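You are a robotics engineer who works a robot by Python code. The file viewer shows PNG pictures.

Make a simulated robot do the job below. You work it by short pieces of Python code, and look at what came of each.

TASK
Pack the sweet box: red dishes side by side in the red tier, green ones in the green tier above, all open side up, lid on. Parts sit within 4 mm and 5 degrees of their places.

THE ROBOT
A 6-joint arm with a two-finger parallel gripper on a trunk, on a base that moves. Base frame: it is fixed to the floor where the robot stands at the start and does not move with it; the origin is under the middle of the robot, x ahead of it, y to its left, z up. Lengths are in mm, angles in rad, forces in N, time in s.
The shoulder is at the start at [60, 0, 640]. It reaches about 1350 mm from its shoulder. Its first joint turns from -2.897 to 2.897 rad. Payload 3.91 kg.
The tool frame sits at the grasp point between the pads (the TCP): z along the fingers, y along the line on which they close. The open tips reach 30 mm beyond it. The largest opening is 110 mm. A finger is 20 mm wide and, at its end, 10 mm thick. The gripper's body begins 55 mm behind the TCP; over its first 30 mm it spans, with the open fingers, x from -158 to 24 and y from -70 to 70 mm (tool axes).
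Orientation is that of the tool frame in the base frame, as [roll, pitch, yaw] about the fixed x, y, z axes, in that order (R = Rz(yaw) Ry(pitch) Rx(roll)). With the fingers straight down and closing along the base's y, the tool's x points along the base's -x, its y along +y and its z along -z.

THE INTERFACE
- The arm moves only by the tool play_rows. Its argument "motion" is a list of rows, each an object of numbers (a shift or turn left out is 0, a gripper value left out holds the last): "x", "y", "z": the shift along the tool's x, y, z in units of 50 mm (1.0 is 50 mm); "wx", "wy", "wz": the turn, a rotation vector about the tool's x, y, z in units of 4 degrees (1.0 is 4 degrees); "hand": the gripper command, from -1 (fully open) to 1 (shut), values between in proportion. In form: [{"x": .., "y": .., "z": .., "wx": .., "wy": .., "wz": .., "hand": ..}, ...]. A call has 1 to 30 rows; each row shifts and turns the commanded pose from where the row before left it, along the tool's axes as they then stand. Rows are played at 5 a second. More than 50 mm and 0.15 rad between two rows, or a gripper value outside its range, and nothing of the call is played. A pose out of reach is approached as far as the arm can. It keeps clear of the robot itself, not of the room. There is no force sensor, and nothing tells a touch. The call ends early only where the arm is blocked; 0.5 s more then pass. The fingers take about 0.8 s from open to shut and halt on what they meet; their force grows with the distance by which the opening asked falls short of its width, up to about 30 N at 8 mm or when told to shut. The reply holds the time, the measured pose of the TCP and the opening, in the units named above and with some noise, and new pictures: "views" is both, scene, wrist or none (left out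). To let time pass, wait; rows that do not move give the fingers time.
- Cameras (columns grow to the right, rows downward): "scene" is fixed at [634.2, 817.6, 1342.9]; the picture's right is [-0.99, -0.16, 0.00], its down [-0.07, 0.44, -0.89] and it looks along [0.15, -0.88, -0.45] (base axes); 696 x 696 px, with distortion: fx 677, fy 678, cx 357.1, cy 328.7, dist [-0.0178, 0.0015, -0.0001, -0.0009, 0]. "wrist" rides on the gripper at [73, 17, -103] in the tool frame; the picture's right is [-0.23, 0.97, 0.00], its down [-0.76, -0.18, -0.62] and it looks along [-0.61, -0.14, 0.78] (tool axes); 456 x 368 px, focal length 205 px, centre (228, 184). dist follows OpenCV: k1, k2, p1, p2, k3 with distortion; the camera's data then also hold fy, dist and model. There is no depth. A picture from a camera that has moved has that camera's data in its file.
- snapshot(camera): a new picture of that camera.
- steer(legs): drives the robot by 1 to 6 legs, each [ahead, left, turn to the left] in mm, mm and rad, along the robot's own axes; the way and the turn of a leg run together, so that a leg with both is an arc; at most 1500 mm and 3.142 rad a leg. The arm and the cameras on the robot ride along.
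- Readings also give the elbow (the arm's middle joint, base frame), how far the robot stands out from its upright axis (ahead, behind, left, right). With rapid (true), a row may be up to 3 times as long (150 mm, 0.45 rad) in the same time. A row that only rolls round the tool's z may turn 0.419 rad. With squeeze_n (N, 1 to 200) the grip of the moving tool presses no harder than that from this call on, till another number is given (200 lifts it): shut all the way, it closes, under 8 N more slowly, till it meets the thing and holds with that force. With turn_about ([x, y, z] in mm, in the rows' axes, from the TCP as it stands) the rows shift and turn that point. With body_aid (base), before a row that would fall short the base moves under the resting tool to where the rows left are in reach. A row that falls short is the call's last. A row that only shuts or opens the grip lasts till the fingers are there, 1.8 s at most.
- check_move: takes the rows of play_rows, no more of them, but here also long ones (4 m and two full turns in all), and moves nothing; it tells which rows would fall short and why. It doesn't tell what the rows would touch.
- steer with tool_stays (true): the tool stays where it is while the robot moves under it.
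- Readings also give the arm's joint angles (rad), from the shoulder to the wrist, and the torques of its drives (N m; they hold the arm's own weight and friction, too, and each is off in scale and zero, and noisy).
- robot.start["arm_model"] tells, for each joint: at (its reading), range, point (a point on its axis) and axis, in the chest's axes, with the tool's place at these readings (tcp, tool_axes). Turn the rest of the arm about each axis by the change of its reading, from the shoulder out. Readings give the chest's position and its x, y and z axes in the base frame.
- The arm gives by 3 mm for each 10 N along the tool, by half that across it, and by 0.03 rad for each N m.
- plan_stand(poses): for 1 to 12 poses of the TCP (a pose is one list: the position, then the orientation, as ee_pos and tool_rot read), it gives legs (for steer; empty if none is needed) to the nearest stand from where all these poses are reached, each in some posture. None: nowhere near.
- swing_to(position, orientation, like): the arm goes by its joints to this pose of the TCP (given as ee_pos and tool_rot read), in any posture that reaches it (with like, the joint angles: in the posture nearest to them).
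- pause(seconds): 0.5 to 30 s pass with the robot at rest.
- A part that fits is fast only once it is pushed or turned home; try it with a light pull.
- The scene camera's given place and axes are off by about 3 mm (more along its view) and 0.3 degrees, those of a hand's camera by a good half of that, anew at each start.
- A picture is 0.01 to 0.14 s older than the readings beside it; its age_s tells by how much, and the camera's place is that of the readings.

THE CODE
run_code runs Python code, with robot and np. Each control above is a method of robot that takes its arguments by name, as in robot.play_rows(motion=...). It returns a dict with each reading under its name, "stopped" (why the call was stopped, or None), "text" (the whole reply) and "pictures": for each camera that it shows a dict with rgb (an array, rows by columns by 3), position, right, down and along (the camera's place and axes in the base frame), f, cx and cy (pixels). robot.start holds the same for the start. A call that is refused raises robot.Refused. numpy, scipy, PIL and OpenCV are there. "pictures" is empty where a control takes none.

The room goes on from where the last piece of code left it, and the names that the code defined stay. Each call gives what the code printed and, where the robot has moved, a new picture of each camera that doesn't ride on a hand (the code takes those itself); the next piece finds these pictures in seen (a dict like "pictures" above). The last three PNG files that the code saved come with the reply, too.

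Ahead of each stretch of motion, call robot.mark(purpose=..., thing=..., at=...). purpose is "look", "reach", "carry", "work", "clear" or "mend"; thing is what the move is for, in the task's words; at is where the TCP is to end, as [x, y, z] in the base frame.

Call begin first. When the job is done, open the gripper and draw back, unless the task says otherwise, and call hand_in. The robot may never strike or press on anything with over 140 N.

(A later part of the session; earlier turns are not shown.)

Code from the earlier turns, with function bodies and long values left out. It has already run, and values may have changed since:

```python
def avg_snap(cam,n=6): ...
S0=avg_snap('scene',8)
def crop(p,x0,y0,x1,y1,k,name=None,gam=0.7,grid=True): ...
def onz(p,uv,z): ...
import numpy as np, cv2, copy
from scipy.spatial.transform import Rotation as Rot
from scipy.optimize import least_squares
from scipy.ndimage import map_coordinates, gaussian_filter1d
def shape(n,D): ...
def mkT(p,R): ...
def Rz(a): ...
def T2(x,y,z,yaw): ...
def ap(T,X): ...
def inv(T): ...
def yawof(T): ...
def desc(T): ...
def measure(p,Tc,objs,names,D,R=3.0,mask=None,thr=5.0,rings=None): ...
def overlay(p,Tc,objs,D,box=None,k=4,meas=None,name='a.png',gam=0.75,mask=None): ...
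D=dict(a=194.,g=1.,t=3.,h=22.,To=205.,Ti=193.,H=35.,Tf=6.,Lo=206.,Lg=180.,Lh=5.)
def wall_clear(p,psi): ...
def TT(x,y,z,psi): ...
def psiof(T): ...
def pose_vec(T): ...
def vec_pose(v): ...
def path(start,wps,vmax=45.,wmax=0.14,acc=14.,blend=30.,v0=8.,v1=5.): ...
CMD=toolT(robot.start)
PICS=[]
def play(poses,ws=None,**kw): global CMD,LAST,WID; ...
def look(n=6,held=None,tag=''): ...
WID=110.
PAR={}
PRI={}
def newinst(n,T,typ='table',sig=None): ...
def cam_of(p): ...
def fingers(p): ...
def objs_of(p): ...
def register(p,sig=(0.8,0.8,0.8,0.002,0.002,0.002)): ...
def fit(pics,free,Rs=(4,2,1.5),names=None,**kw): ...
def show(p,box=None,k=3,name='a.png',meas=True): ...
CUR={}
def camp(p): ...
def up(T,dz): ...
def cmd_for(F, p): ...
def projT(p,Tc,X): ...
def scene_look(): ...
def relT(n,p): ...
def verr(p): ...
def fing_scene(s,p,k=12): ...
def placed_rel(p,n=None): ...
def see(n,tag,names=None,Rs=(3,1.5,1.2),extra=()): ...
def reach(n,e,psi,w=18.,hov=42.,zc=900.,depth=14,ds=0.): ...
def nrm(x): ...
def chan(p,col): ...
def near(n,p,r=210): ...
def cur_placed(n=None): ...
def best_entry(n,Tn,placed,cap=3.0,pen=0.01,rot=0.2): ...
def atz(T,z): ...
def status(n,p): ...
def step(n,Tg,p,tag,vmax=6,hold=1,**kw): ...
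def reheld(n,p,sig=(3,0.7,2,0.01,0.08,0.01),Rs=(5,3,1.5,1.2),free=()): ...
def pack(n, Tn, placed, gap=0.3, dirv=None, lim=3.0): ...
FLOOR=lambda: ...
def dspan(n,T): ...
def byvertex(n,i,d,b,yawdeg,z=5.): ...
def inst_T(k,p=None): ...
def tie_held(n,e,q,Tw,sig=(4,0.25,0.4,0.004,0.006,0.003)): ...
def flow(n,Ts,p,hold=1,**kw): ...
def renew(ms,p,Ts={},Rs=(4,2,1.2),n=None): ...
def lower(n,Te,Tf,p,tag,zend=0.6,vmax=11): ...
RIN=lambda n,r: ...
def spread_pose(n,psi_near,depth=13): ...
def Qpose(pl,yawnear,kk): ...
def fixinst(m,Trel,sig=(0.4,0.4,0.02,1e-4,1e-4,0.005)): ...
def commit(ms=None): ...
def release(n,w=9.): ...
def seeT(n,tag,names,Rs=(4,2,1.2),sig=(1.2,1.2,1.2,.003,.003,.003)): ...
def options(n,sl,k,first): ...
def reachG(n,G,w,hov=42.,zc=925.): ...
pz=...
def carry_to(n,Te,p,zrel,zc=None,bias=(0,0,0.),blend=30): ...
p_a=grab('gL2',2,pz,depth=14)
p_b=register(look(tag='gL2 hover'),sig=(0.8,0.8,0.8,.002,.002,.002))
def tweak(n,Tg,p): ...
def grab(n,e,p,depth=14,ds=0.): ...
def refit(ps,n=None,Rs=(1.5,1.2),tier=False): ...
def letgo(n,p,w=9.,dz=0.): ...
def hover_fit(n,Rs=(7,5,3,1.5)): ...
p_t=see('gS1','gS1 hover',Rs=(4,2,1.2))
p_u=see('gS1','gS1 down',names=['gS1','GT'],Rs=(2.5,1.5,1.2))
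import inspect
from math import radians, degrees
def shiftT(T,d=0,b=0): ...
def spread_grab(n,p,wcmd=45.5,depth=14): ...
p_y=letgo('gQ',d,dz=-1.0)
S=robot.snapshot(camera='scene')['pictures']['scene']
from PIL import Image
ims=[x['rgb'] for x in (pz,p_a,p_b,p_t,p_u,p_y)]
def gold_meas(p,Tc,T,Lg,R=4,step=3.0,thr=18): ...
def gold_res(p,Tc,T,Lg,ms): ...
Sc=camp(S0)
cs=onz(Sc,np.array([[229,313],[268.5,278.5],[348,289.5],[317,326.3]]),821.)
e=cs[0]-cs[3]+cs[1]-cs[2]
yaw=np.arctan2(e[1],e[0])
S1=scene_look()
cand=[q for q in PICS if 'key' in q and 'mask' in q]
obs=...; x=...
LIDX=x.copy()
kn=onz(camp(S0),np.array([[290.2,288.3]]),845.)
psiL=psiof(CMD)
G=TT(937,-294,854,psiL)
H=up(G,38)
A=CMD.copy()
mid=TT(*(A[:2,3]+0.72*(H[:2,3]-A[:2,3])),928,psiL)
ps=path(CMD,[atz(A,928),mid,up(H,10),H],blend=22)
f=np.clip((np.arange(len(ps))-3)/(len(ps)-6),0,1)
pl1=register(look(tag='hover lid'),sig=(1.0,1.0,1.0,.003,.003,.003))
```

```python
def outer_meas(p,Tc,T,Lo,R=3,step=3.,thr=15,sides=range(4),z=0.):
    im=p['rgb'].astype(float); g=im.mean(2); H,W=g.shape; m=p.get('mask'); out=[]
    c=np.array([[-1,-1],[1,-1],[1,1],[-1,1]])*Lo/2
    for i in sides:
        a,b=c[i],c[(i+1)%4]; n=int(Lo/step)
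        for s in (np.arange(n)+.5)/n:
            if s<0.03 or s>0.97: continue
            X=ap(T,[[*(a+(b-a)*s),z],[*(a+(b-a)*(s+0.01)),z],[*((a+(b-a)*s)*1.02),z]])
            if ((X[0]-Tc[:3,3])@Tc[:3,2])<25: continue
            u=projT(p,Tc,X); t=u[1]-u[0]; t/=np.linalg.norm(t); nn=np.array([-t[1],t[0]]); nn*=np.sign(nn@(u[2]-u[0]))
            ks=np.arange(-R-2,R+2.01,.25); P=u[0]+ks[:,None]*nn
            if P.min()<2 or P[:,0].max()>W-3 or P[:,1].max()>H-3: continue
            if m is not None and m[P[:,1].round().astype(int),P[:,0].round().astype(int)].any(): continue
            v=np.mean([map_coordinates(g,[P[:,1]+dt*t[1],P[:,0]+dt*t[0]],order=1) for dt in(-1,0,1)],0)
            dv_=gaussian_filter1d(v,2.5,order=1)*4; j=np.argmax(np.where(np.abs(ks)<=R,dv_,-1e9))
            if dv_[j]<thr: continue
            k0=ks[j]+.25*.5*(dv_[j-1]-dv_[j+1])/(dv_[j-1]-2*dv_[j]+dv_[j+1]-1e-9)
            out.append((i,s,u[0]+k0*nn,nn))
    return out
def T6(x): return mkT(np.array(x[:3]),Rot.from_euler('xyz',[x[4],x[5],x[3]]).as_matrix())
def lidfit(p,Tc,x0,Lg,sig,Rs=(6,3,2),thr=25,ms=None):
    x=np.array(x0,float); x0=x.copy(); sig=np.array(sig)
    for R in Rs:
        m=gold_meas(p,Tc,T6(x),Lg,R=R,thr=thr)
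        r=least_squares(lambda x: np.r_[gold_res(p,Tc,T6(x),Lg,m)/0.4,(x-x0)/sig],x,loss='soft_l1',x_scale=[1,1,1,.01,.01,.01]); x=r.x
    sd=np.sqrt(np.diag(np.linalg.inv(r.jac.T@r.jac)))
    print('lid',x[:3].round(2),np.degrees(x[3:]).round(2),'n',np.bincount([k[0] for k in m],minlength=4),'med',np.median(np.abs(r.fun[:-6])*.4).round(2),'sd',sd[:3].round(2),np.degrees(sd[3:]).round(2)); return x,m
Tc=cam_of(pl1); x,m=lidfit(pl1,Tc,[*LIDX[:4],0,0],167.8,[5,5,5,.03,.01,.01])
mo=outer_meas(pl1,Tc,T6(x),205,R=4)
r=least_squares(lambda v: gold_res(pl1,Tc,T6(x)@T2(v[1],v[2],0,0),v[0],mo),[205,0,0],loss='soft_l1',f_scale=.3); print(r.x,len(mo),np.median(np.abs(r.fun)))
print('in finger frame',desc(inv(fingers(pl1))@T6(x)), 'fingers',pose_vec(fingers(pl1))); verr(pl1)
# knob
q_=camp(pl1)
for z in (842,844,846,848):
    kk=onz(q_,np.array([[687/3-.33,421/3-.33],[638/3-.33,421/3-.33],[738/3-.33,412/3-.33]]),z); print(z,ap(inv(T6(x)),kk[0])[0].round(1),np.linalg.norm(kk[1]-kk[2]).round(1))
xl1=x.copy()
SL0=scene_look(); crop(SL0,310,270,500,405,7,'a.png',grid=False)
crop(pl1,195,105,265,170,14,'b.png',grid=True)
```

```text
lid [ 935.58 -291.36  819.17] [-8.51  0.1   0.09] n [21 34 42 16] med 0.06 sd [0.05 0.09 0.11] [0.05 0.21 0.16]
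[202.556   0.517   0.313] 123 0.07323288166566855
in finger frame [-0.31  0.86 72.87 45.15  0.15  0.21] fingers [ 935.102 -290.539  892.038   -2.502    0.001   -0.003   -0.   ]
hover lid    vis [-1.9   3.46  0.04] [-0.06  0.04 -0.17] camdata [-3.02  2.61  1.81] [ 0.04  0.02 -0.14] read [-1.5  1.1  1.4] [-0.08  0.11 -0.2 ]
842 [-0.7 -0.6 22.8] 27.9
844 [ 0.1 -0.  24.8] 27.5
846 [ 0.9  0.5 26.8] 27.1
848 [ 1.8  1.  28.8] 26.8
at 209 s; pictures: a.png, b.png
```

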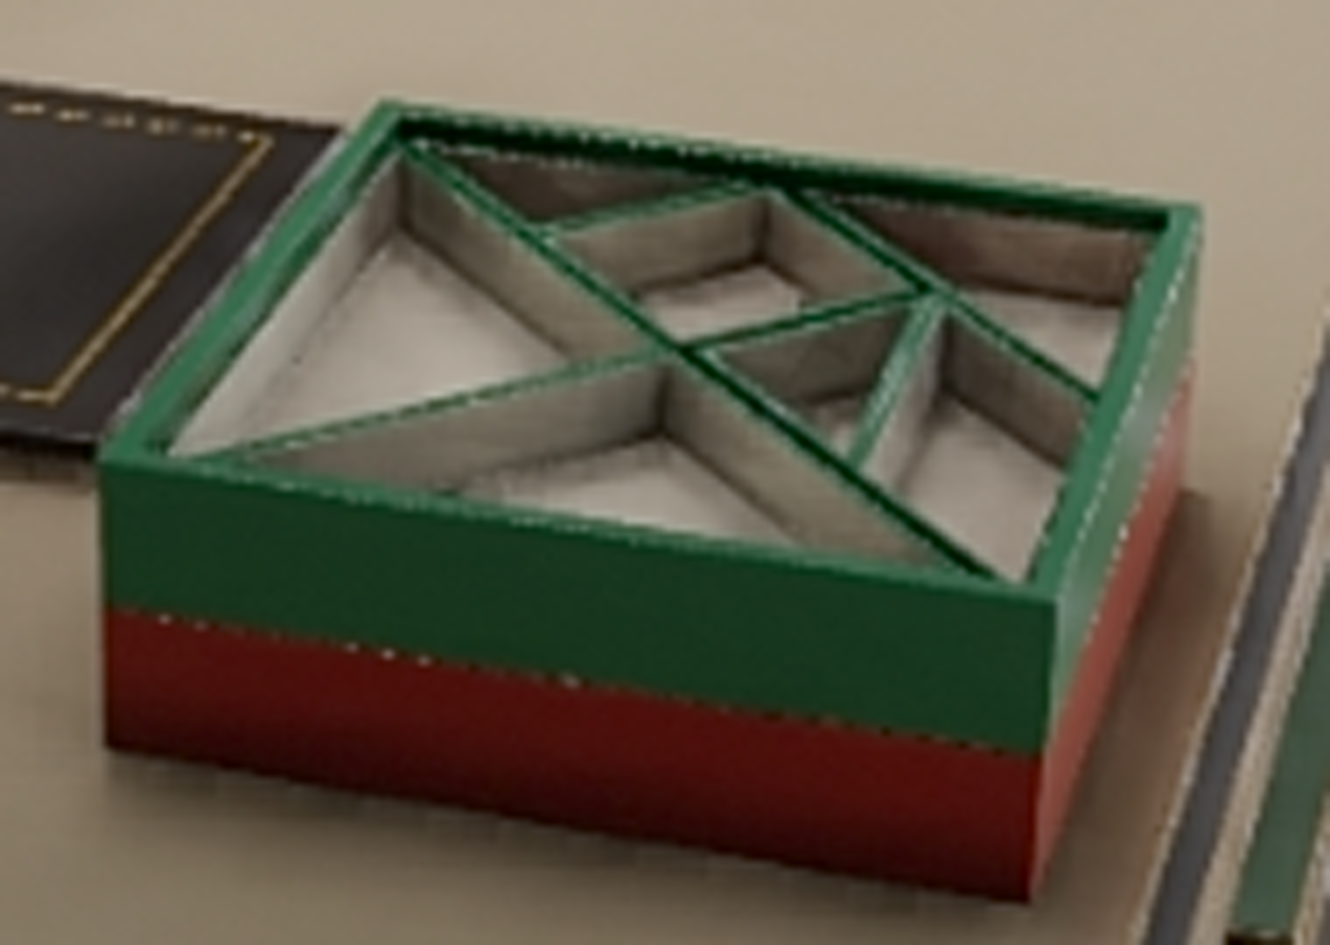

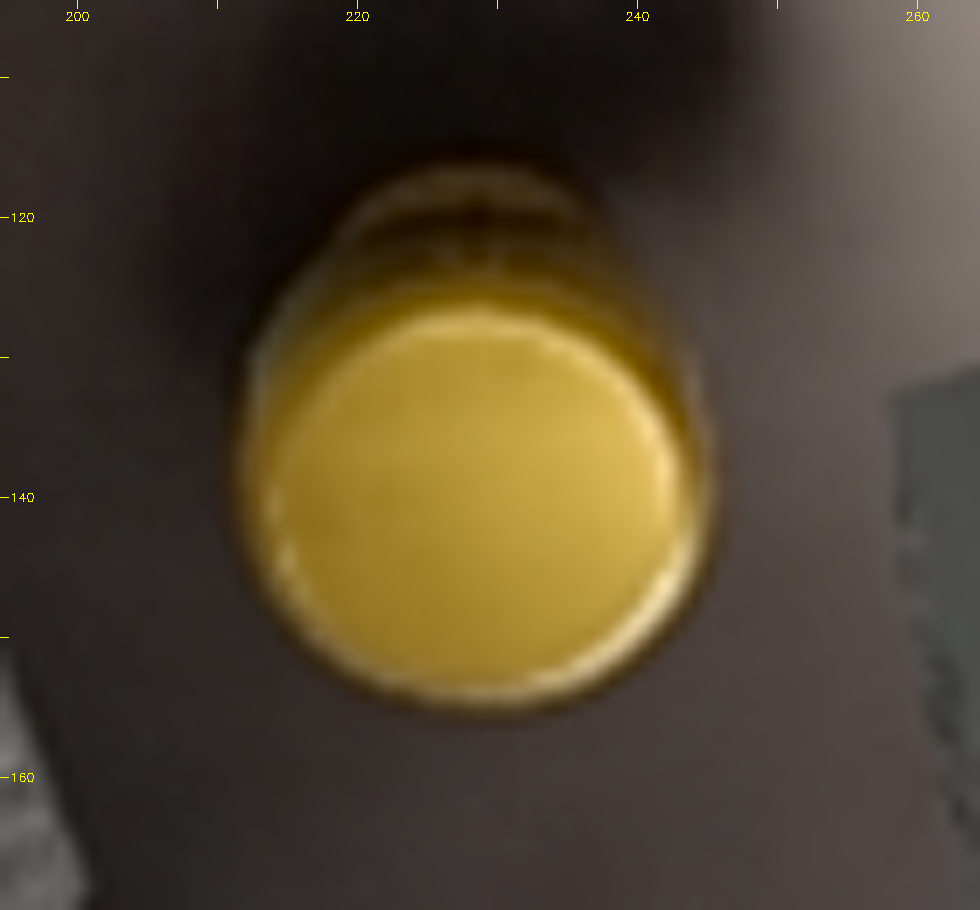

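```python
F=TT(xl1[0],xl1[1],xl1[2]+34.5,psiof(fingers(pl1))); C=cmd_for(F,pl1); print((C[:3,3]-CMD[:3,3]).round(1))
ps=path(CMD,[up(C,20),C],blend=10,vmax=25,acc=7,v0=6,v1=2)
play(ps+[C,C],[None]*(len(ps)-1)+[42.,36.,0.])
pl2=register(look(tag='lid shut'),sig=(1.0,1.0,1.0,.003,.003,.003))
xl2,m=lidfit(pl2,cam_of(pl2),xl1,167.8,[5,5,5,.03,.01,.01])
HL=inv(fingers(pl2))@T6(xl2); print('in finger frame',desc(HL)); verr(pl2)
Image.fromarray(pl2['rgb'][:260].astype('uint8')).resize((1368,780),Image.BICUBIC).save('a.png')
```

```text
[  0.5  -0.8 -38.4]
t 211.2 rows 7 pos [935.2, -294.9, 852.4] psi -143.39 err [-2.28 -0.08 -1.23] [-0.08  0.16 -0.16] w 27.1 tq [0.04, -41.77, 0.94, -24.08, 0.1, -0.06, 0.0]
lid [ 935.46 -293.3   819.4 ] [-8.59  0.01  0.16] n [20 33 41 16] med 0.05 sd [0.05 0.1  0.07] [0.04 0.19 0.14]
in finger frame [ 0.16 -0.13 33.79 45.17  0.33  0.05]
lid shut     vis [-2.15  1.21 -0.44] [-0.11  0.19 -0.14] camdata [-3.28  0.36  1.33] [-0.02  0.17 -0.11] read [-2.28 -0.08 -1.23] [-0.08  0.16 -0.16]
at 211 s; pictures: scene, a.png
```

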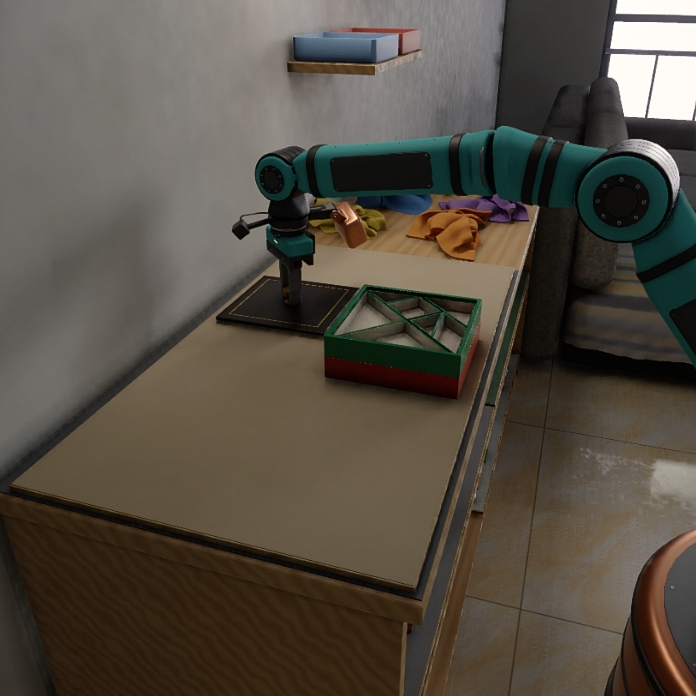

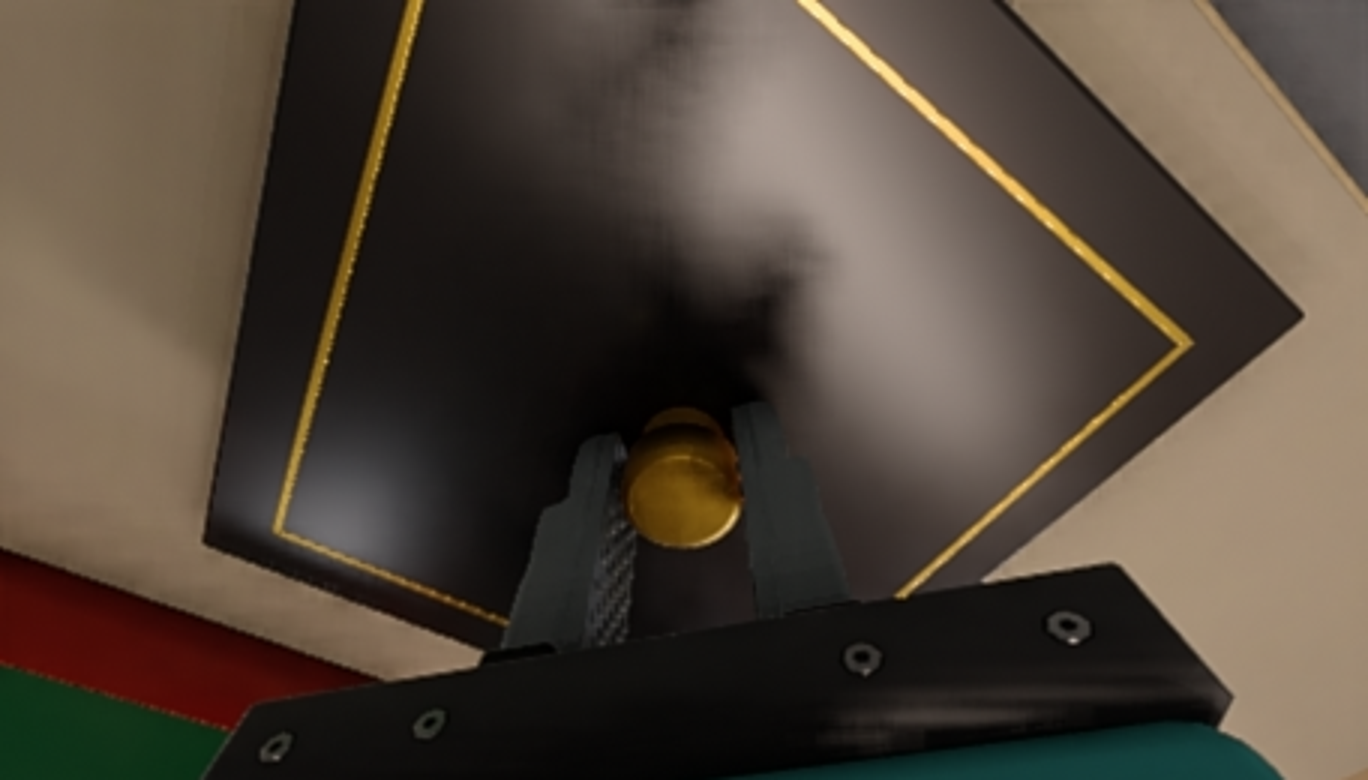

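```python
GTw=inst_T(CUR['GT']); RIM=D['H']; PLUG=8.4
Tg=GTw@T2(40,-20,RIM+PLUG+7,0); v=pose_vec(Tg@inv(HL)); v[4:]=0; Tl=vec_pose(v)@HL; v[:3]+=Tg[:3,3]-Tl[:3,3]-np.array([-1.2,2,-1.2]); C=vec_pose(v)
Cf=(GTw@T2(0,0,RIM+5+33.8,0))[:3,3]
A=CMD.copy(); zc=C[2,3]+12; pre=TT(*(C[:2,3]+0.25*(A[:2,3]-C[:2,3])),zc,psiof(C))
ps=path(CMD,[atz(A,zc),pre,C],blend=30,vmax=36,acc=10,v0=6,v1=3)
worst=99
for a,b in zip([A]+ps[:-1],ps):
    for s in (.25,.5,.75,1):
        T=inv(GTw)@vec_pose(pose_vec(a)*(1-s)+pose_vec(b)*s)@HL
        if T[0,3]<205+15: worst=min(worst,T[2,3]-PLUG-RIM)
    print(T[:3,3].round(0),end=' ')
print('lowest',worst); assert worst>4
robot.mark(purpose='carry',thing='lid',at=Cf.round().tolist())
play(ps+[C])
pl3=register(look(tag='lid near'),sig=(1.5,1.5,1.5,.003,.003,.003))
x0=fingers(pl3)@HL; e=Rot.from_matrix(x0[:3,:3]).as_euler('xyz')
xl3,m=lidfit(pl3,cam_of(pl3),[*x0[:3,3],e[2],e[0],e[1]],167.8,[5,5,5,.03,.03,.03])
HL3=inv(fingers(pl3))@T6(xl3); print('in finger frame',desc(HL3))
Image.fromarray(pl3['rgb'][:260].astype('uint8')).resize((1368,780),Image.BICUBIC).save('a.png')
```

```text
[ 252. -121.  -21.] [ 252. -121.   -6.] [ 252. -121.   18.] [ 247. -119.   50.] [ 220. -106.   61.] [190. -92.  61.] [160. -78.  61.] [130. -64.  61.] [100. -50.  60.] [ 73. -37.  56.] [ 55. -28.  52.] [ 44. -23.  49.] [ 41. -22.  49.] lowest 8.198988522131216
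t 214.5 rows 14 pos [745.5, -165.6, 928.7] psi -142.99 err [ 1.83  1.38 -0.2 ] [0.02 0.08 0.14] w 27.1 tq [0.13, -29.2, 0.99, -26.88, 0.26, -0.07, -0.08]
lid [ 745.01 -163.69  893.81] [-8.16 -0.31  0.63] n [20 33 41 16] med 0.07 sd [0.05 0.11 0.08] [0.04 0.21 0.15]
in finger frame [ 0.24 -0.16 33.81 45.17  0.51 -0.04]
at 214 s; pictures: scene, a.png
```

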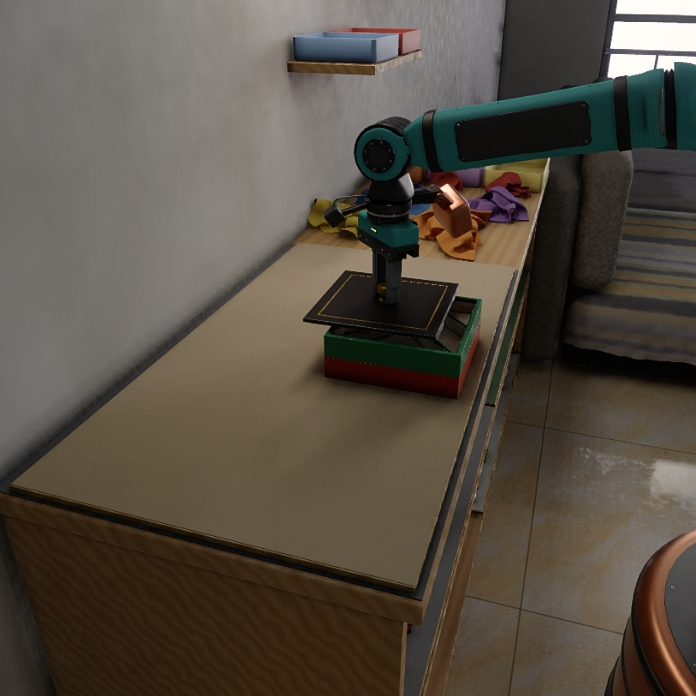

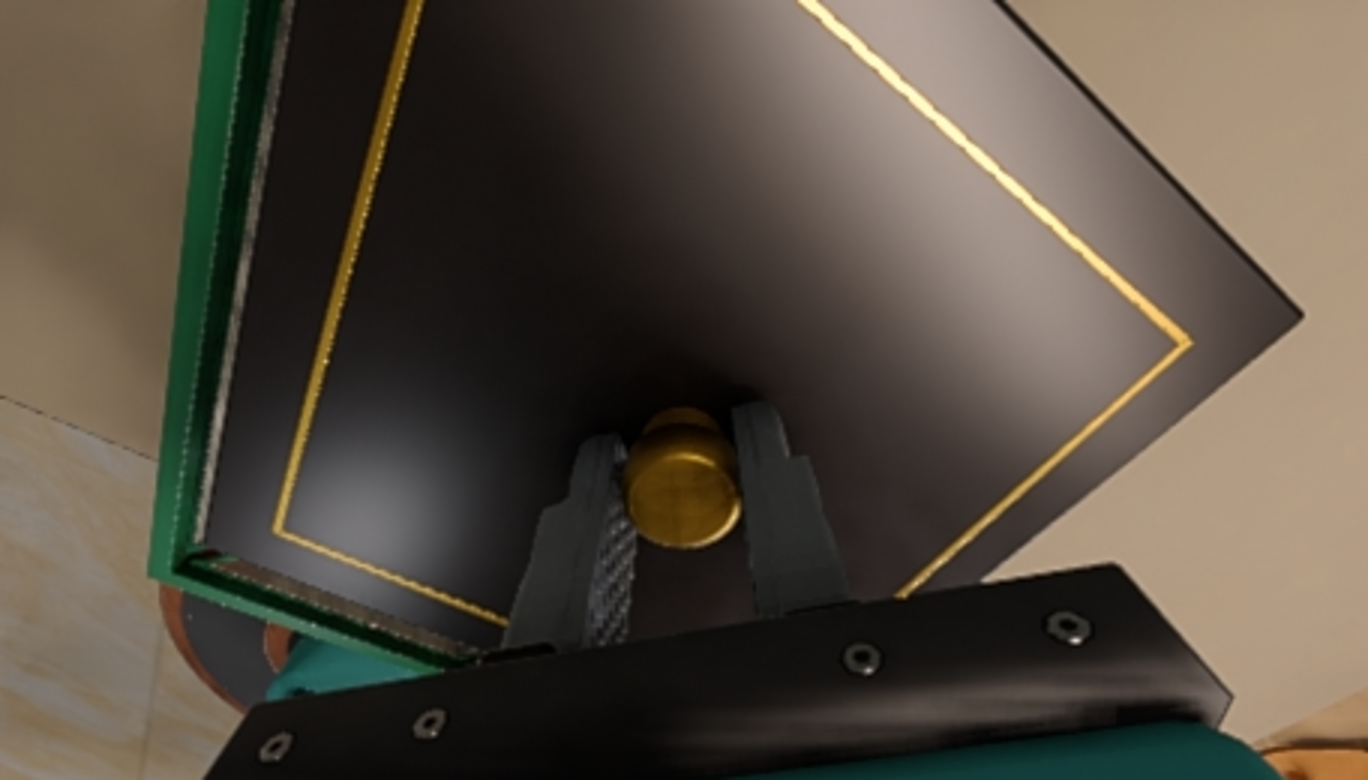

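```python
import cv2
def add_lid_mask(p,T,Tc,grow=2):
    c=np.array([[-1,-1],[1,-1],[1,1],[-1,1]])*102.0; pts=[]
    for i in range(4):
        for s in np.linspace(0,1,30,endpoint=False): pts.append([*(c[i]+(c[(i+1)%4]-c[i])*s),0])
    u=projT(p,Tc,ap(T,pts)); mk=np.zeros(p['rgb'].shape[:2],np.uint8); cv2.fillPoly(mk,[u.round().astype(np.int32)],1)
    mk=cv2.dilate(mk,np.ones((2*grow+1,2*grow+1),np.uint8))>0; p['mask0']=p.get('mask0',p['mask']); p['mask']=p['mask0']|mk
Hcam=inv(cam_of(pl3))@T6(xl3)
add_lid_mask(pl3,T6(xl3),cam_of(pl3),1)
PRI[pl3['key']]=(np.zeros(6),np.array([1.5,1.5,0.7,.002,.002,.003]))
sd=fit([pl3],[pl3['key']],Rs=(4,2,1.2),names=['GT']); print(PAR[pl3['key']],sd[pl3['key']]); verr(pl3)
Lw=cam_of(pl3)@Hcam; print('wrist: lid rel tier',desc(inv(GTw)@Lw))
show(pl3,(30,0,230,240),4,'a.png')
# scene
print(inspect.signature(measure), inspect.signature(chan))
SL1=scene_look(); Ts=cam_of(S0)
e=Rot.from_matrix(Lw[:3,:3]).as_euler('xyz')
xs1,m=lidfit(SL1,Ts,[*Lw[:3,3],e[2],e[0],e[1]],167.8,[5,5,5,.03,.003,.003],Rs=(2.5,2,1.5),thr=6)
print('scene: lid rel tier(world)',desc(inv(GTw)@T6(xs1)))
k=newinst('GT',GTw.copy(),'free',sig=[5,5,5,.002,.002,.02]); kS=k; CUR['GT']=pl3['inst']['GT']
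SL0['inst']={'GT':kS}; SL0['T0']=S0['T0']; SL0['wt']=S0['wt']
print(desc(inst_T(kS)))
sd=fit([SL0],[kS],Rs=(2.5,1.5,1.2),names=['GT']); GTs=inst_T(kS); print(desc(GTs),sd[kS])
print('scene: lid rel tier(scene)',desc(inv(GTs)@T6(xs1)))
overlay(SL0,Ts,objs_of(SL0),D,(310,270,500,405),7,SL0.get('ms'),'b.png')
```

```text
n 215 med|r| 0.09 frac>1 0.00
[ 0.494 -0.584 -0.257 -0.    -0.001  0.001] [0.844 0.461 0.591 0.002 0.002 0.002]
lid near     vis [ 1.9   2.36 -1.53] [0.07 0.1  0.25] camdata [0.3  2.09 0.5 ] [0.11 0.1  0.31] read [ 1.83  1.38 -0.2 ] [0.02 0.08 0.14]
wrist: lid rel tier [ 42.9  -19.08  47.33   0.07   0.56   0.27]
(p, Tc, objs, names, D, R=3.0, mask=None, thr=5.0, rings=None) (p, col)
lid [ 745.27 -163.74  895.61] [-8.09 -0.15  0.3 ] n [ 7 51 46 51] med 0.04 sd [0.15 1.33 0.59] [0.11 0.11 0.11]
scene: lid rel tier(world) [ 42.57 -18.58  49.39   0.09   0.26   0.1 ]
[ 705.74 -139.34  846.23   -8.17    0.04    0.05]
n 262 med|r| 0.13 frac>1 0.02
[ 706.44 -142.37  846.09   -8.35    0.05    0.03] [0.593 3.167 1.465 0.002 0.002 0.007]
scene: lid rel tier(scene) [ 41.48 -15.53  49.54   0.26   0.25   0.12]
at 214 s; pictures: a.png, b.png
```

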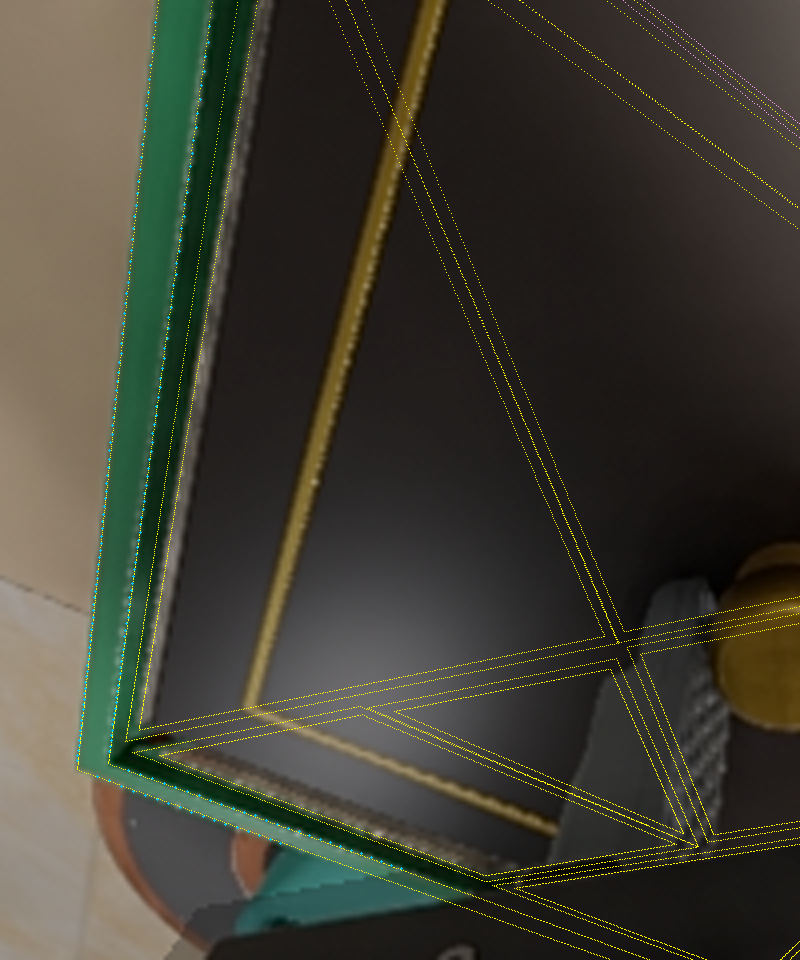

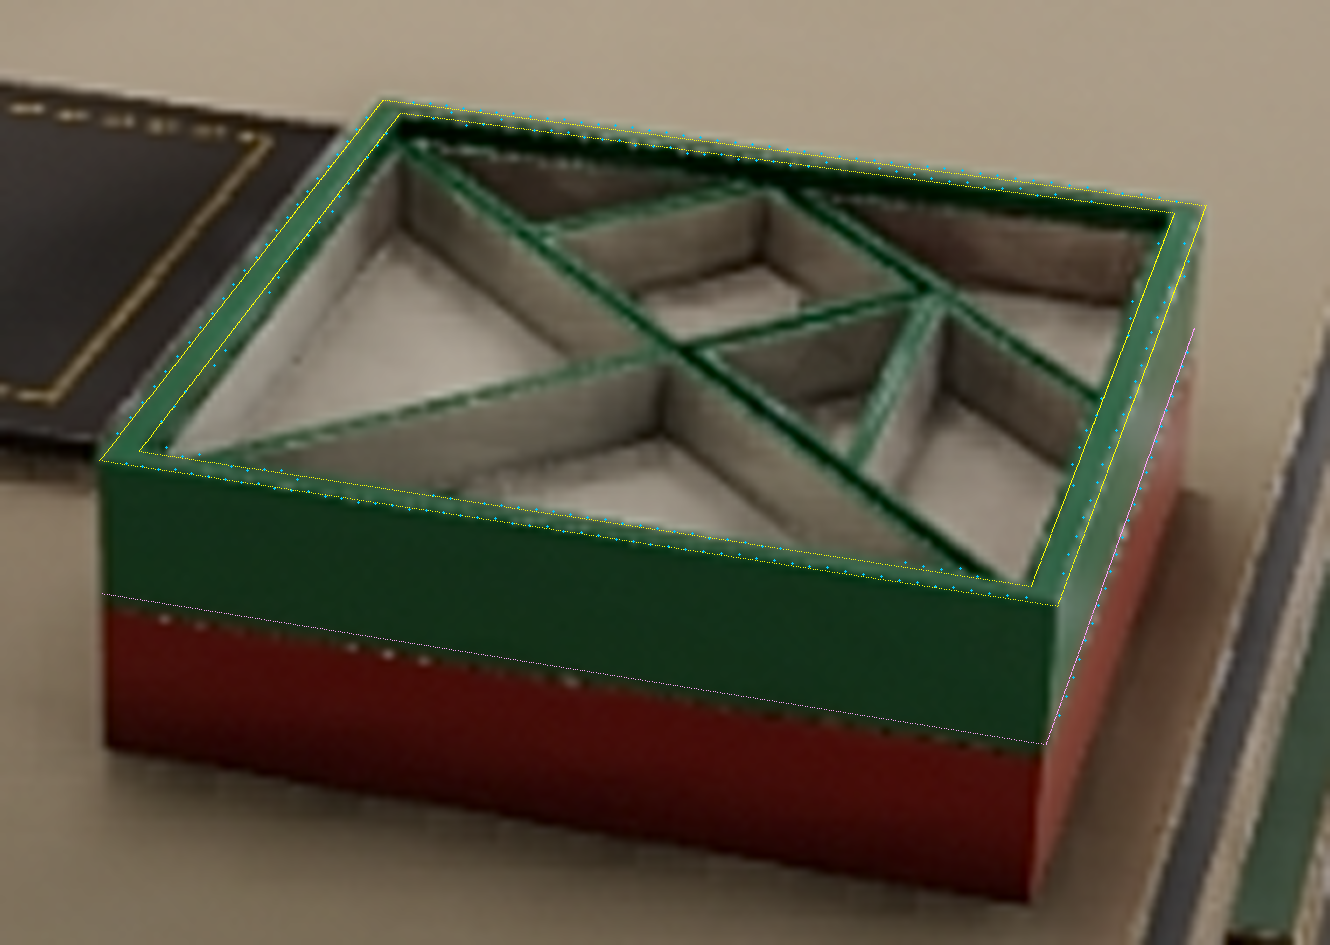

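```python
rel3=np.array([42.7,-19.1,47.5]); R_=GTw[:3,:3]
dlt=R_@(np.array([0,0,43.3])-rel3)
C=CMD.copy(); C[:3,3]+=dlt; C[:3,:3]=Rz(radians(-0.12))@C[:3,:3]
ps=path(CMD,[C],vmax=16,acc=6,v0=5,v1=2); play(ps+[C])
pl4=register(look(tag='lid over'),sig=(1.5,1.5,1.5,.003,.003,.003))
def lidcheck(p,tag,xprev):
    x0=cam_of(p)@Hcam; e=Rot.from_matrix(x0[:3,:3]).as_euler('xyz')
    xw,m=lidfit(p,cam_of(p),[*x0[:3,3],e[2],e[0],e[1]],167.8,[5,5,5,.03,.03,.03])
    print(' in hand',desc(inv(fingers(p))@T6(xw)))
    # by the arm's readings, relative to the picture in which the rim was seen
    a=(p['T0']@inv(cam_of(p))@T6(xw))[:3,3]-(pl3['T0']@Hcam)[:3,3]
    b=p['meas'][:3,3]-pl3['meas'][:3,3]
    print(' camdata',(rel3+R_.T@a).round(2),' read',(rel3+R_.T@b).round(2),' cmd',(rel3+R_.T@(p['cmd'][:3,3]-pl3['cmd'][:3,3])).round(2))
    S=scene_look(); xs,m=lidfit(S,Ts,[*(xs1[:3]+a),xw[3],xs1[4],xs1[5]],167.8,[5,5,5,.03,.005,.005],Rs=(2.5,2,1.5),thr=6)
    r=rel3+R_.T@(xs[:3]-xs1[:3]); los=R_.T@(xs[:3]-Ts[:3,3]); los/=np.linalg.norm(los); ra=rel3+R_.T@a
    print(' scene',r.round(2),'slid along sight to the readings',(r+los*((ra-r)@los)).round(2),'yaw',(degrees(xs[3]-xs1[3])+0.15).round(2),'wrist yaw',degrees(xw[3]-yawof(GTw)).round(2) if False else round(degrees(xw[3]-xl3[3])+0.15,2))
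    verr(p); return S,xs,xw
_deg=degrees; degrees=np.degrees
SL2,xs2,xw4=lidcheck(pl4,'over',xs1)
crop(SL2,310,255,500,405,7,'a.png',grid=False)
Image.fromarray(pl4['rgb'][:260].astype('uint8')).resize((1368,780),Image.BICUBIC).save('b.png')
```

```text
t 216.0 rows 7 pos [705.6, -141.2, 925.1] psi -142.99 err [1.48 0.8  0.4 ] [0.14 0.08 0.14] w 27.1 tq [-0.29, -26.18, 0.9, -26.8, 0.26, -0.05, -0.04]
lid [ 703.94 -140.95  889.35] [-8.1  -0.14  0.39] n [20 32 41 16] med 0.06 sd [0.05 0.11 0.08] [0.04 0.21 0.15]
 in hand [ 0.27 -0.13 33.79 45.19  0.35 -0.01]
 camdata [-1.17 -2.43 43.02]  read [-0.26 -0.62 43.89]  cmd [ 0.   0.  43.3]
lid [ 706.39 -140.44  891.62] [-8.12 -0.07  0.13] n [17 51 51 51] med 0.05 sd [0.1  1.1  0.52] [0.09 0.08 0.11]
 scene [ 0.9  -1.56 43.51] slid along sight to the readings [ 1.01 -2.06 43.27] yaw 0.11 wrist yaw 0.21
lid over     vis [-0.23  0.71 -1.56] [0.21 0.14 0.13] camdata [-1.34 -0.15  0.21] [0.31 0.12 0.16] read [1.48 0.8  0.4 ] [0.14 0.08 0.14]
at 216 s; pictures: scene, a.png, b.png
```

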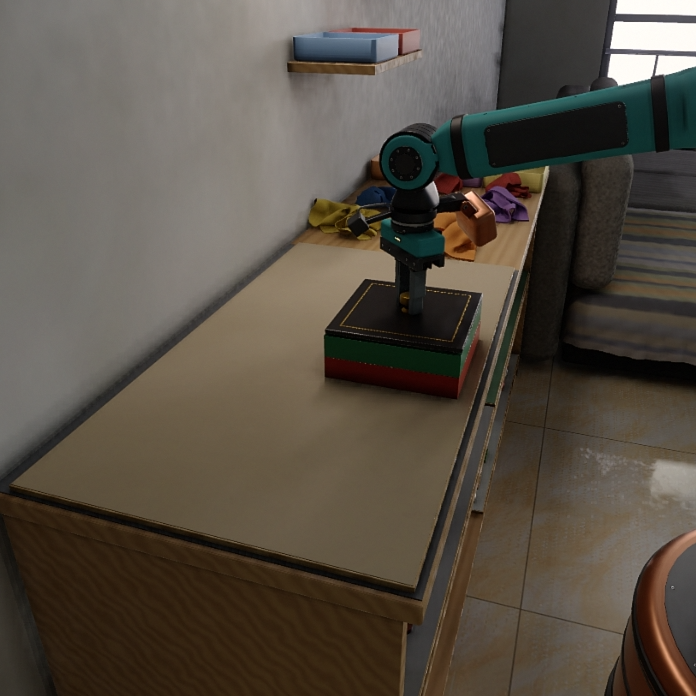

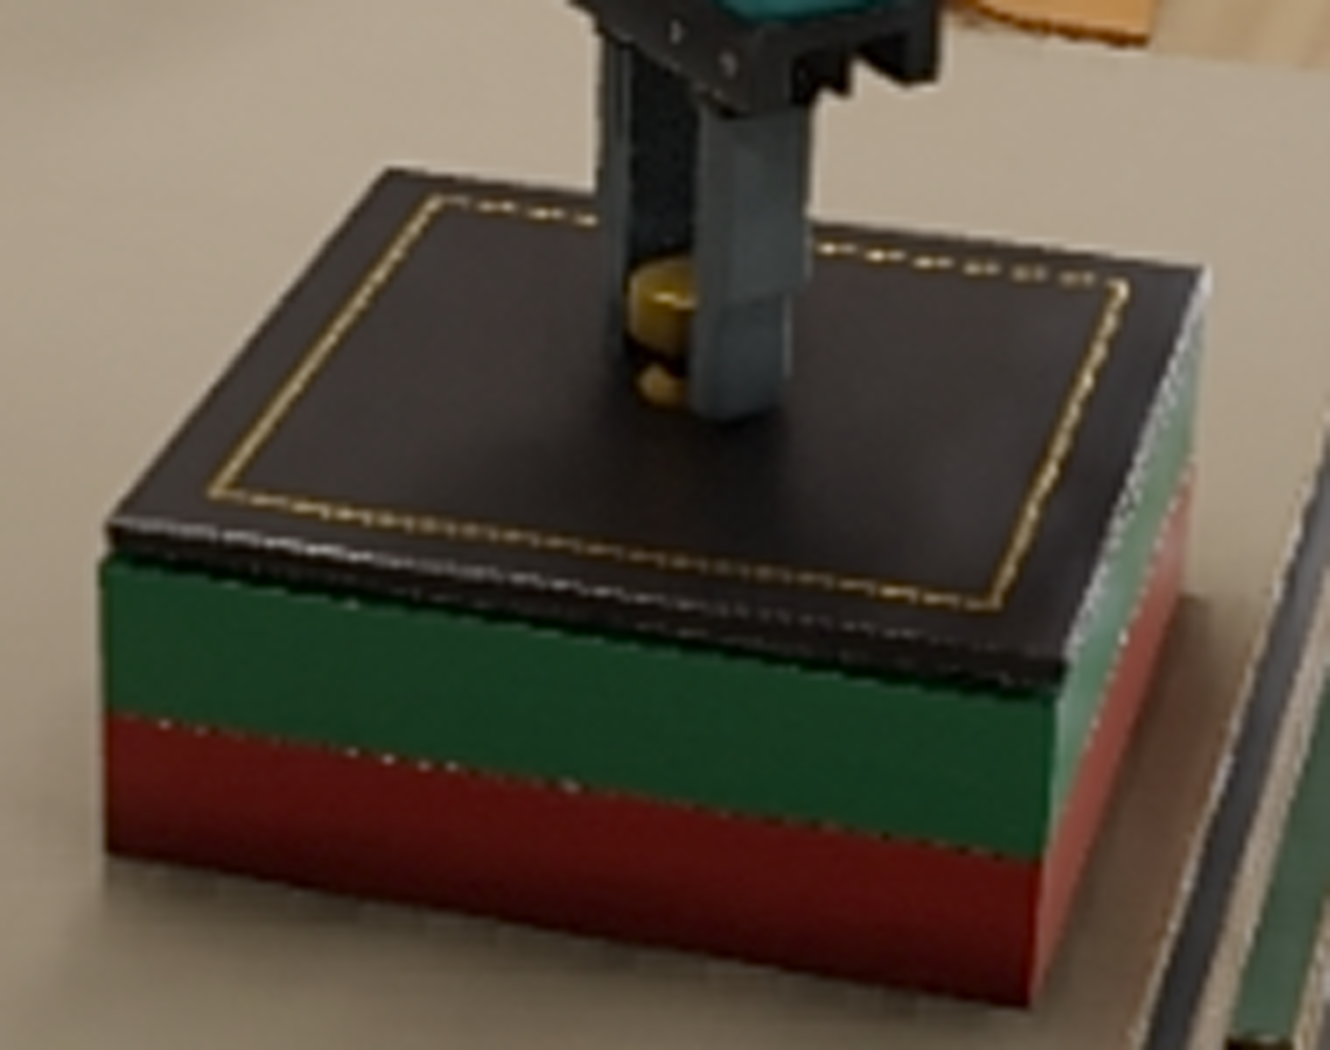

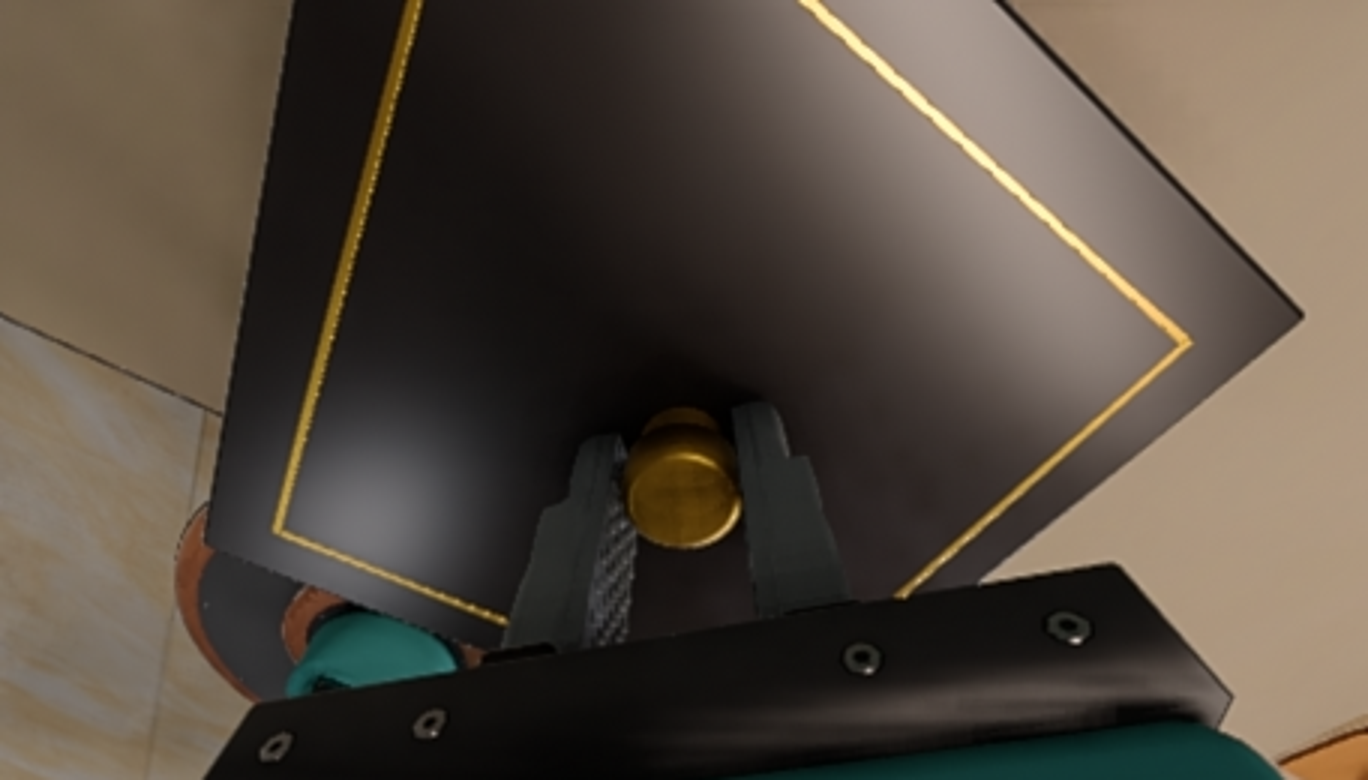

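```python
C1=CMD.copy(); C1[:3,3]+=R_@np.array([-0.2,1.3,-1.0]); C1[:3,:3]=Rz(radians(-0.15))@C1[:3,:3]
C2=up(C1,-5.4)
play([C1,up(C1,-1.6),up(C1,-3.6),C2,C2])
pl5=register(look(tag='lid down'),sig=(1.5,1.5,1.5,.003,.003,.003))
SL3,xs3,xw5=lidcheck(pl5,'down',xs2)
crop(SL3,310,255,500,405,7,'a.png',grid=False)
Image.fromarray(pl5['rgb'][:260].astype('uint8')).resize((1368,780),Image.BICUBIC).save('b.png')
```

```text
t 217.0 rows 5 pos [706.8, -141.0, 922.2] psi -143.10 err [ 2.7  -0.31  3.9 ] [0.17 0.24 0.11] w 27.1 tq [-1.36, -20.82, 0.82, -18.61, 0.35, 0.35, -0.08]
lid [ 704.8  -139.44  887.9 ] [-8.4  -0.19  1.21] n [20 33 41 16] med 0.06 sd [0.05 0.11 0.08] [0.04 0.2  0.15]
 in hand [ 0.15 -0.25 33.72 45.26  0.91  0.49]
 camdata [-0.54 -0.8  41.57]  read [ 0.9  -0.25 41.  ]  cmd [-0.2   1.31 36.9 ]
lid [ 706.06 -139.57  889.72] [-8.23  0.04  0.88] n [18 51 51 51] med 0.05 sd [0.1  1.13 0.53] [0.09 0.08 0.11]
 scene [ 0.46 -0.75 41.6 ] slid along sight to the readings [ 0.43 -0.62 41.66] yaw 0.0 wrist yaw -0.08
lid down     vis [0.85 0.87 3.32] [0.13 0.15 0.2 ] camdata [-0.26  0.02  5.09] [0.23 0.13 0.23] read [ 2.7  -0.31  3.9 ] [0.17 0.24 0.11]
at 217 s; pictures: scene, a.png, b.png
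```

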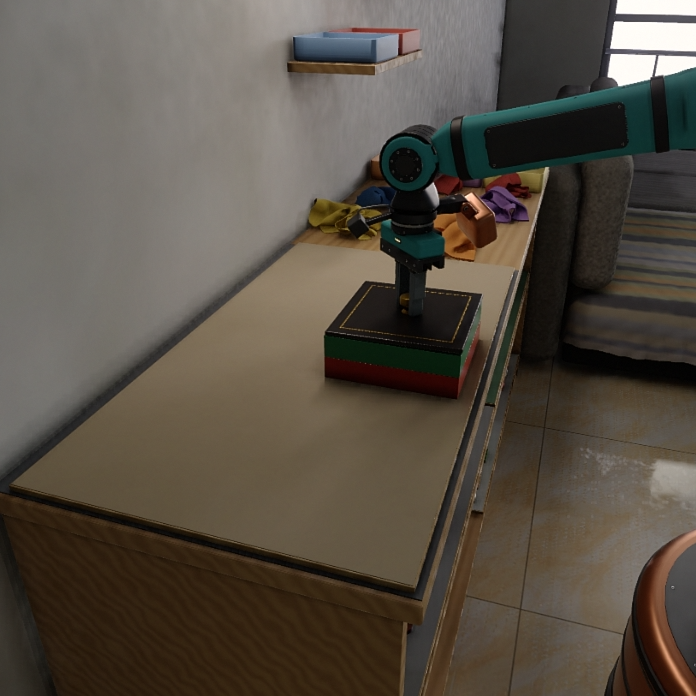

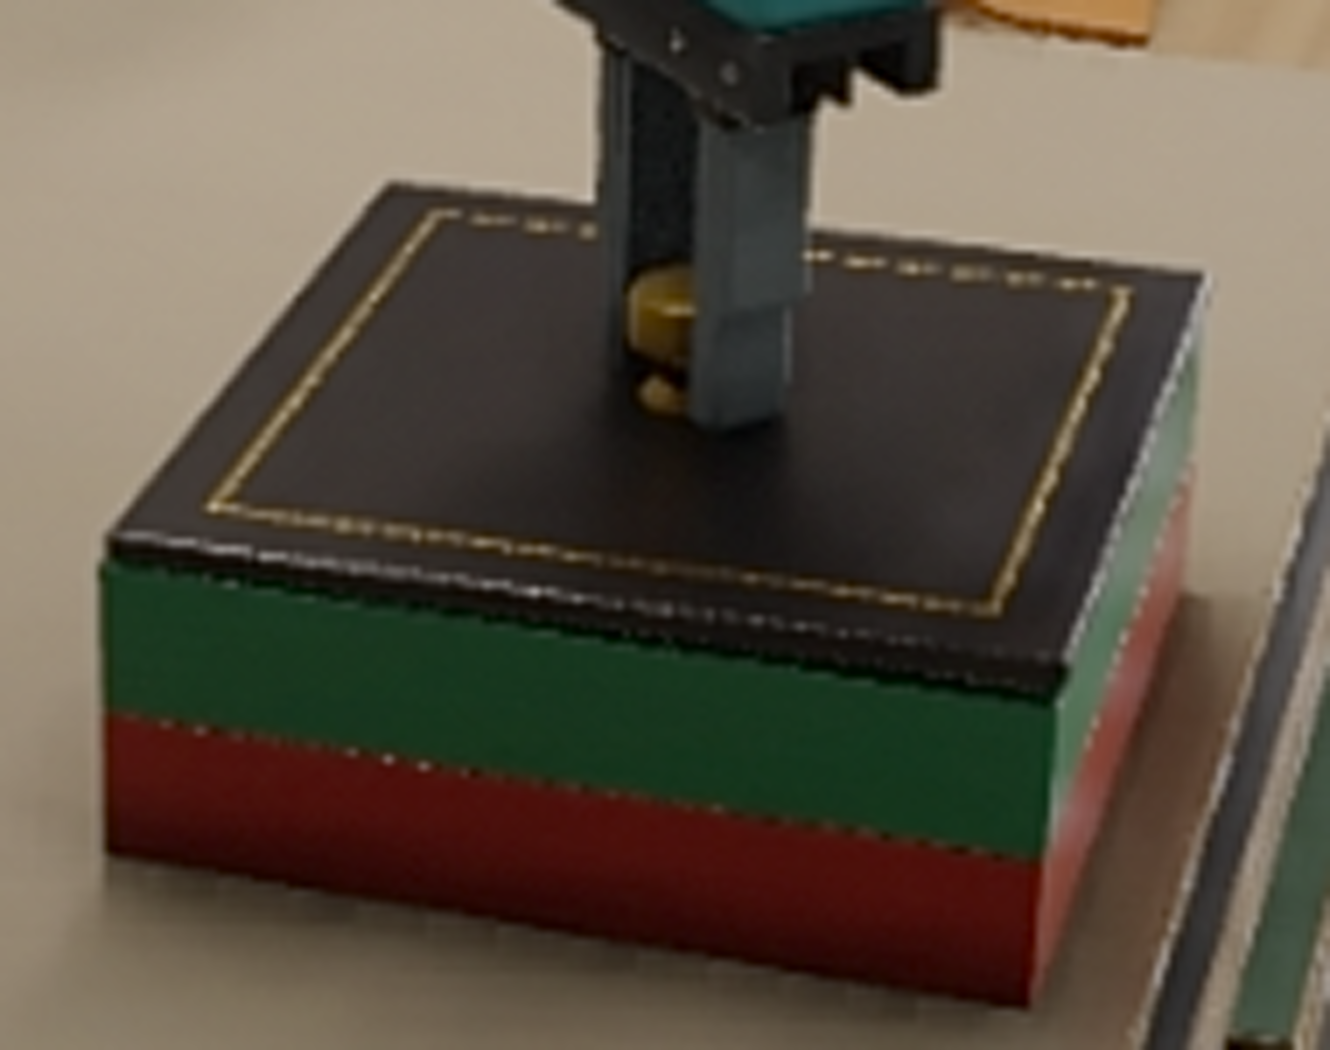

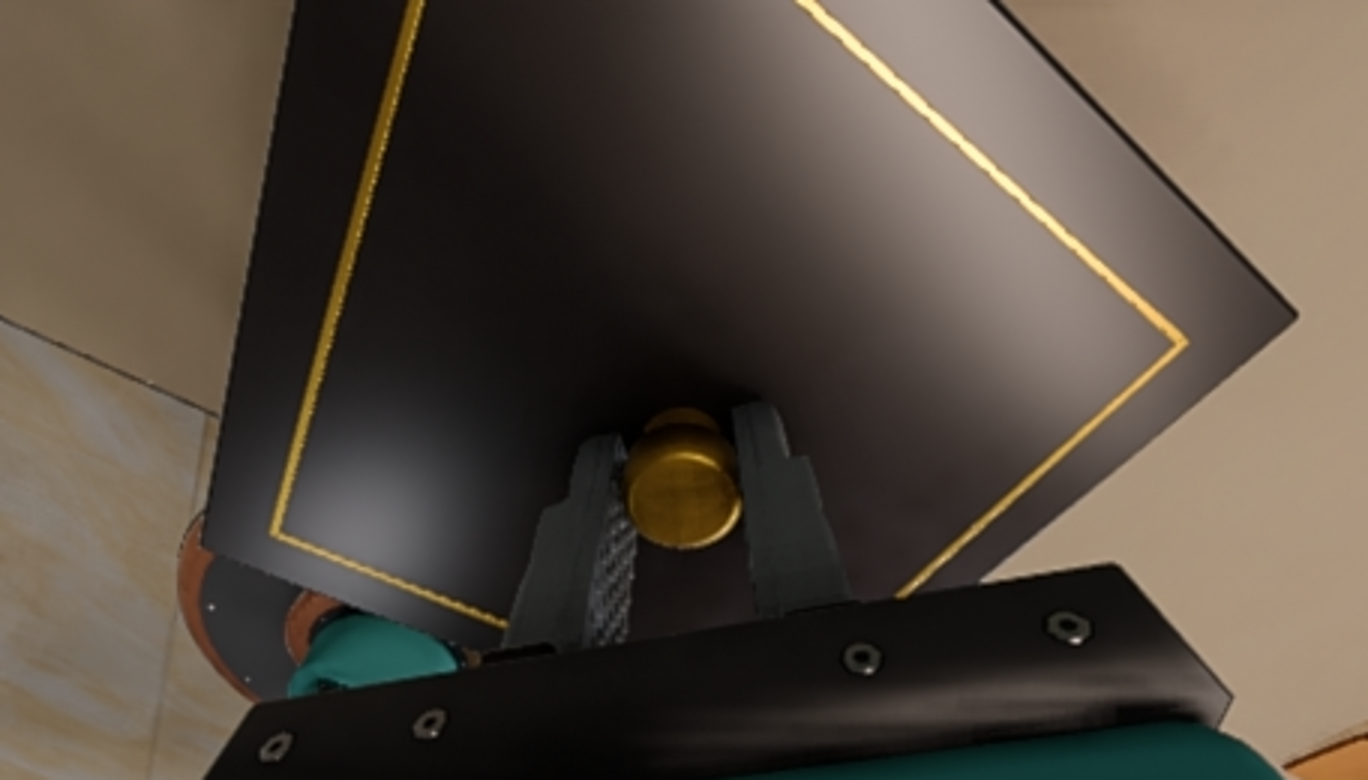

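```python
SL3=avg_snap('scene',8)
def zoomc(S,cs,r=11,k=28):
    out=[]
    for (cx,cy) in cs:
        a=S['rgb'][cy-r:cy+r,cx-r:cx+r].astype(float); a=255*(a/255)**0.6
        out.append(np.kron(a,np.ones((k//2,k//2,1))))
    return np.hstack(out).astype('uint8')
cs=[(327,334),(366,284),(480,296),(461,352)]
Image.fromarray(np.vstack([zoomc(S,cs) for S in (SL0,SL2,SL3)])).save('a.png')
# silhouettes, row by row
def lin(a): return (a/255.)**2.2
for nm,S in (('no lid',SL0),('over',SL2),('down',SL3)):
    im=lin(S['rgb'].astype(float)); print(nm)
    o=[]
    for y in range(328,350):
        row=im[y,320:331].sum(1); bg=row[:2].mean(); fg=row[-3:].min(); o.append(round(319.5+((row-fg)/(bg-fg)).clip(0,1)[:8].sum(),2))
    print(' left',o)
```

```text
no lid
 left [np.float64(326.22), np.float64(325.25), np.float64(324.89), np.float64(324.74), np.float64(324.15), np.float64(323.48), np.float64(323.75), np.float64(324.3), np.float64(326.66), np.float64(323.06), np.float64(323.13), np.float64(322.86), np.float64(323.38), np.float64(323.33), np.float64(323.48), np.float64(323.43), np.float64(323.41), np.float64(323.44), np.float64(323.44), np.float64(323.42), np.float64(323.54), np.float64(323.59)]
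over
 left [np.float64(325.23), np.float64(324.45), np.float64(324.12), np.float64(324.34), np.float64(324.63), np.float64(324.74), np.float64(324.11), np.float64(323.46), np.float64(323.33), np.float64(323.27), np.float64(323.27), np.float64(323.46), np.float64(323.45), np.float64(323.42), np.float64(323.43), np.float64(323.44), np.float64(323.46), np.float64(323.46), np.float64(323.45), np.float64(323.44), np.float64(323.54), np.float64(323.6)]
down
 left [np.float64(326.87), np.float64(326.0), np.float64(325.22), np.float64(324.09), np.float64(324.17), np.float64(324.24), np.float64(324.15), np.float64(323.61), np.float64(323.33), np.float64(323.25), np.float64(323.42), np.float64(323.44), np.float64(323.45), np.float64(323.44), np.float64(323.44), np.float64(323.45), np.float64(323.47), np.float64(323.46), np.float64(323.44), np.float64(323.49), np.float64(323.63), np.float64(323.61)]
at 217 s; pictures: a.png
```

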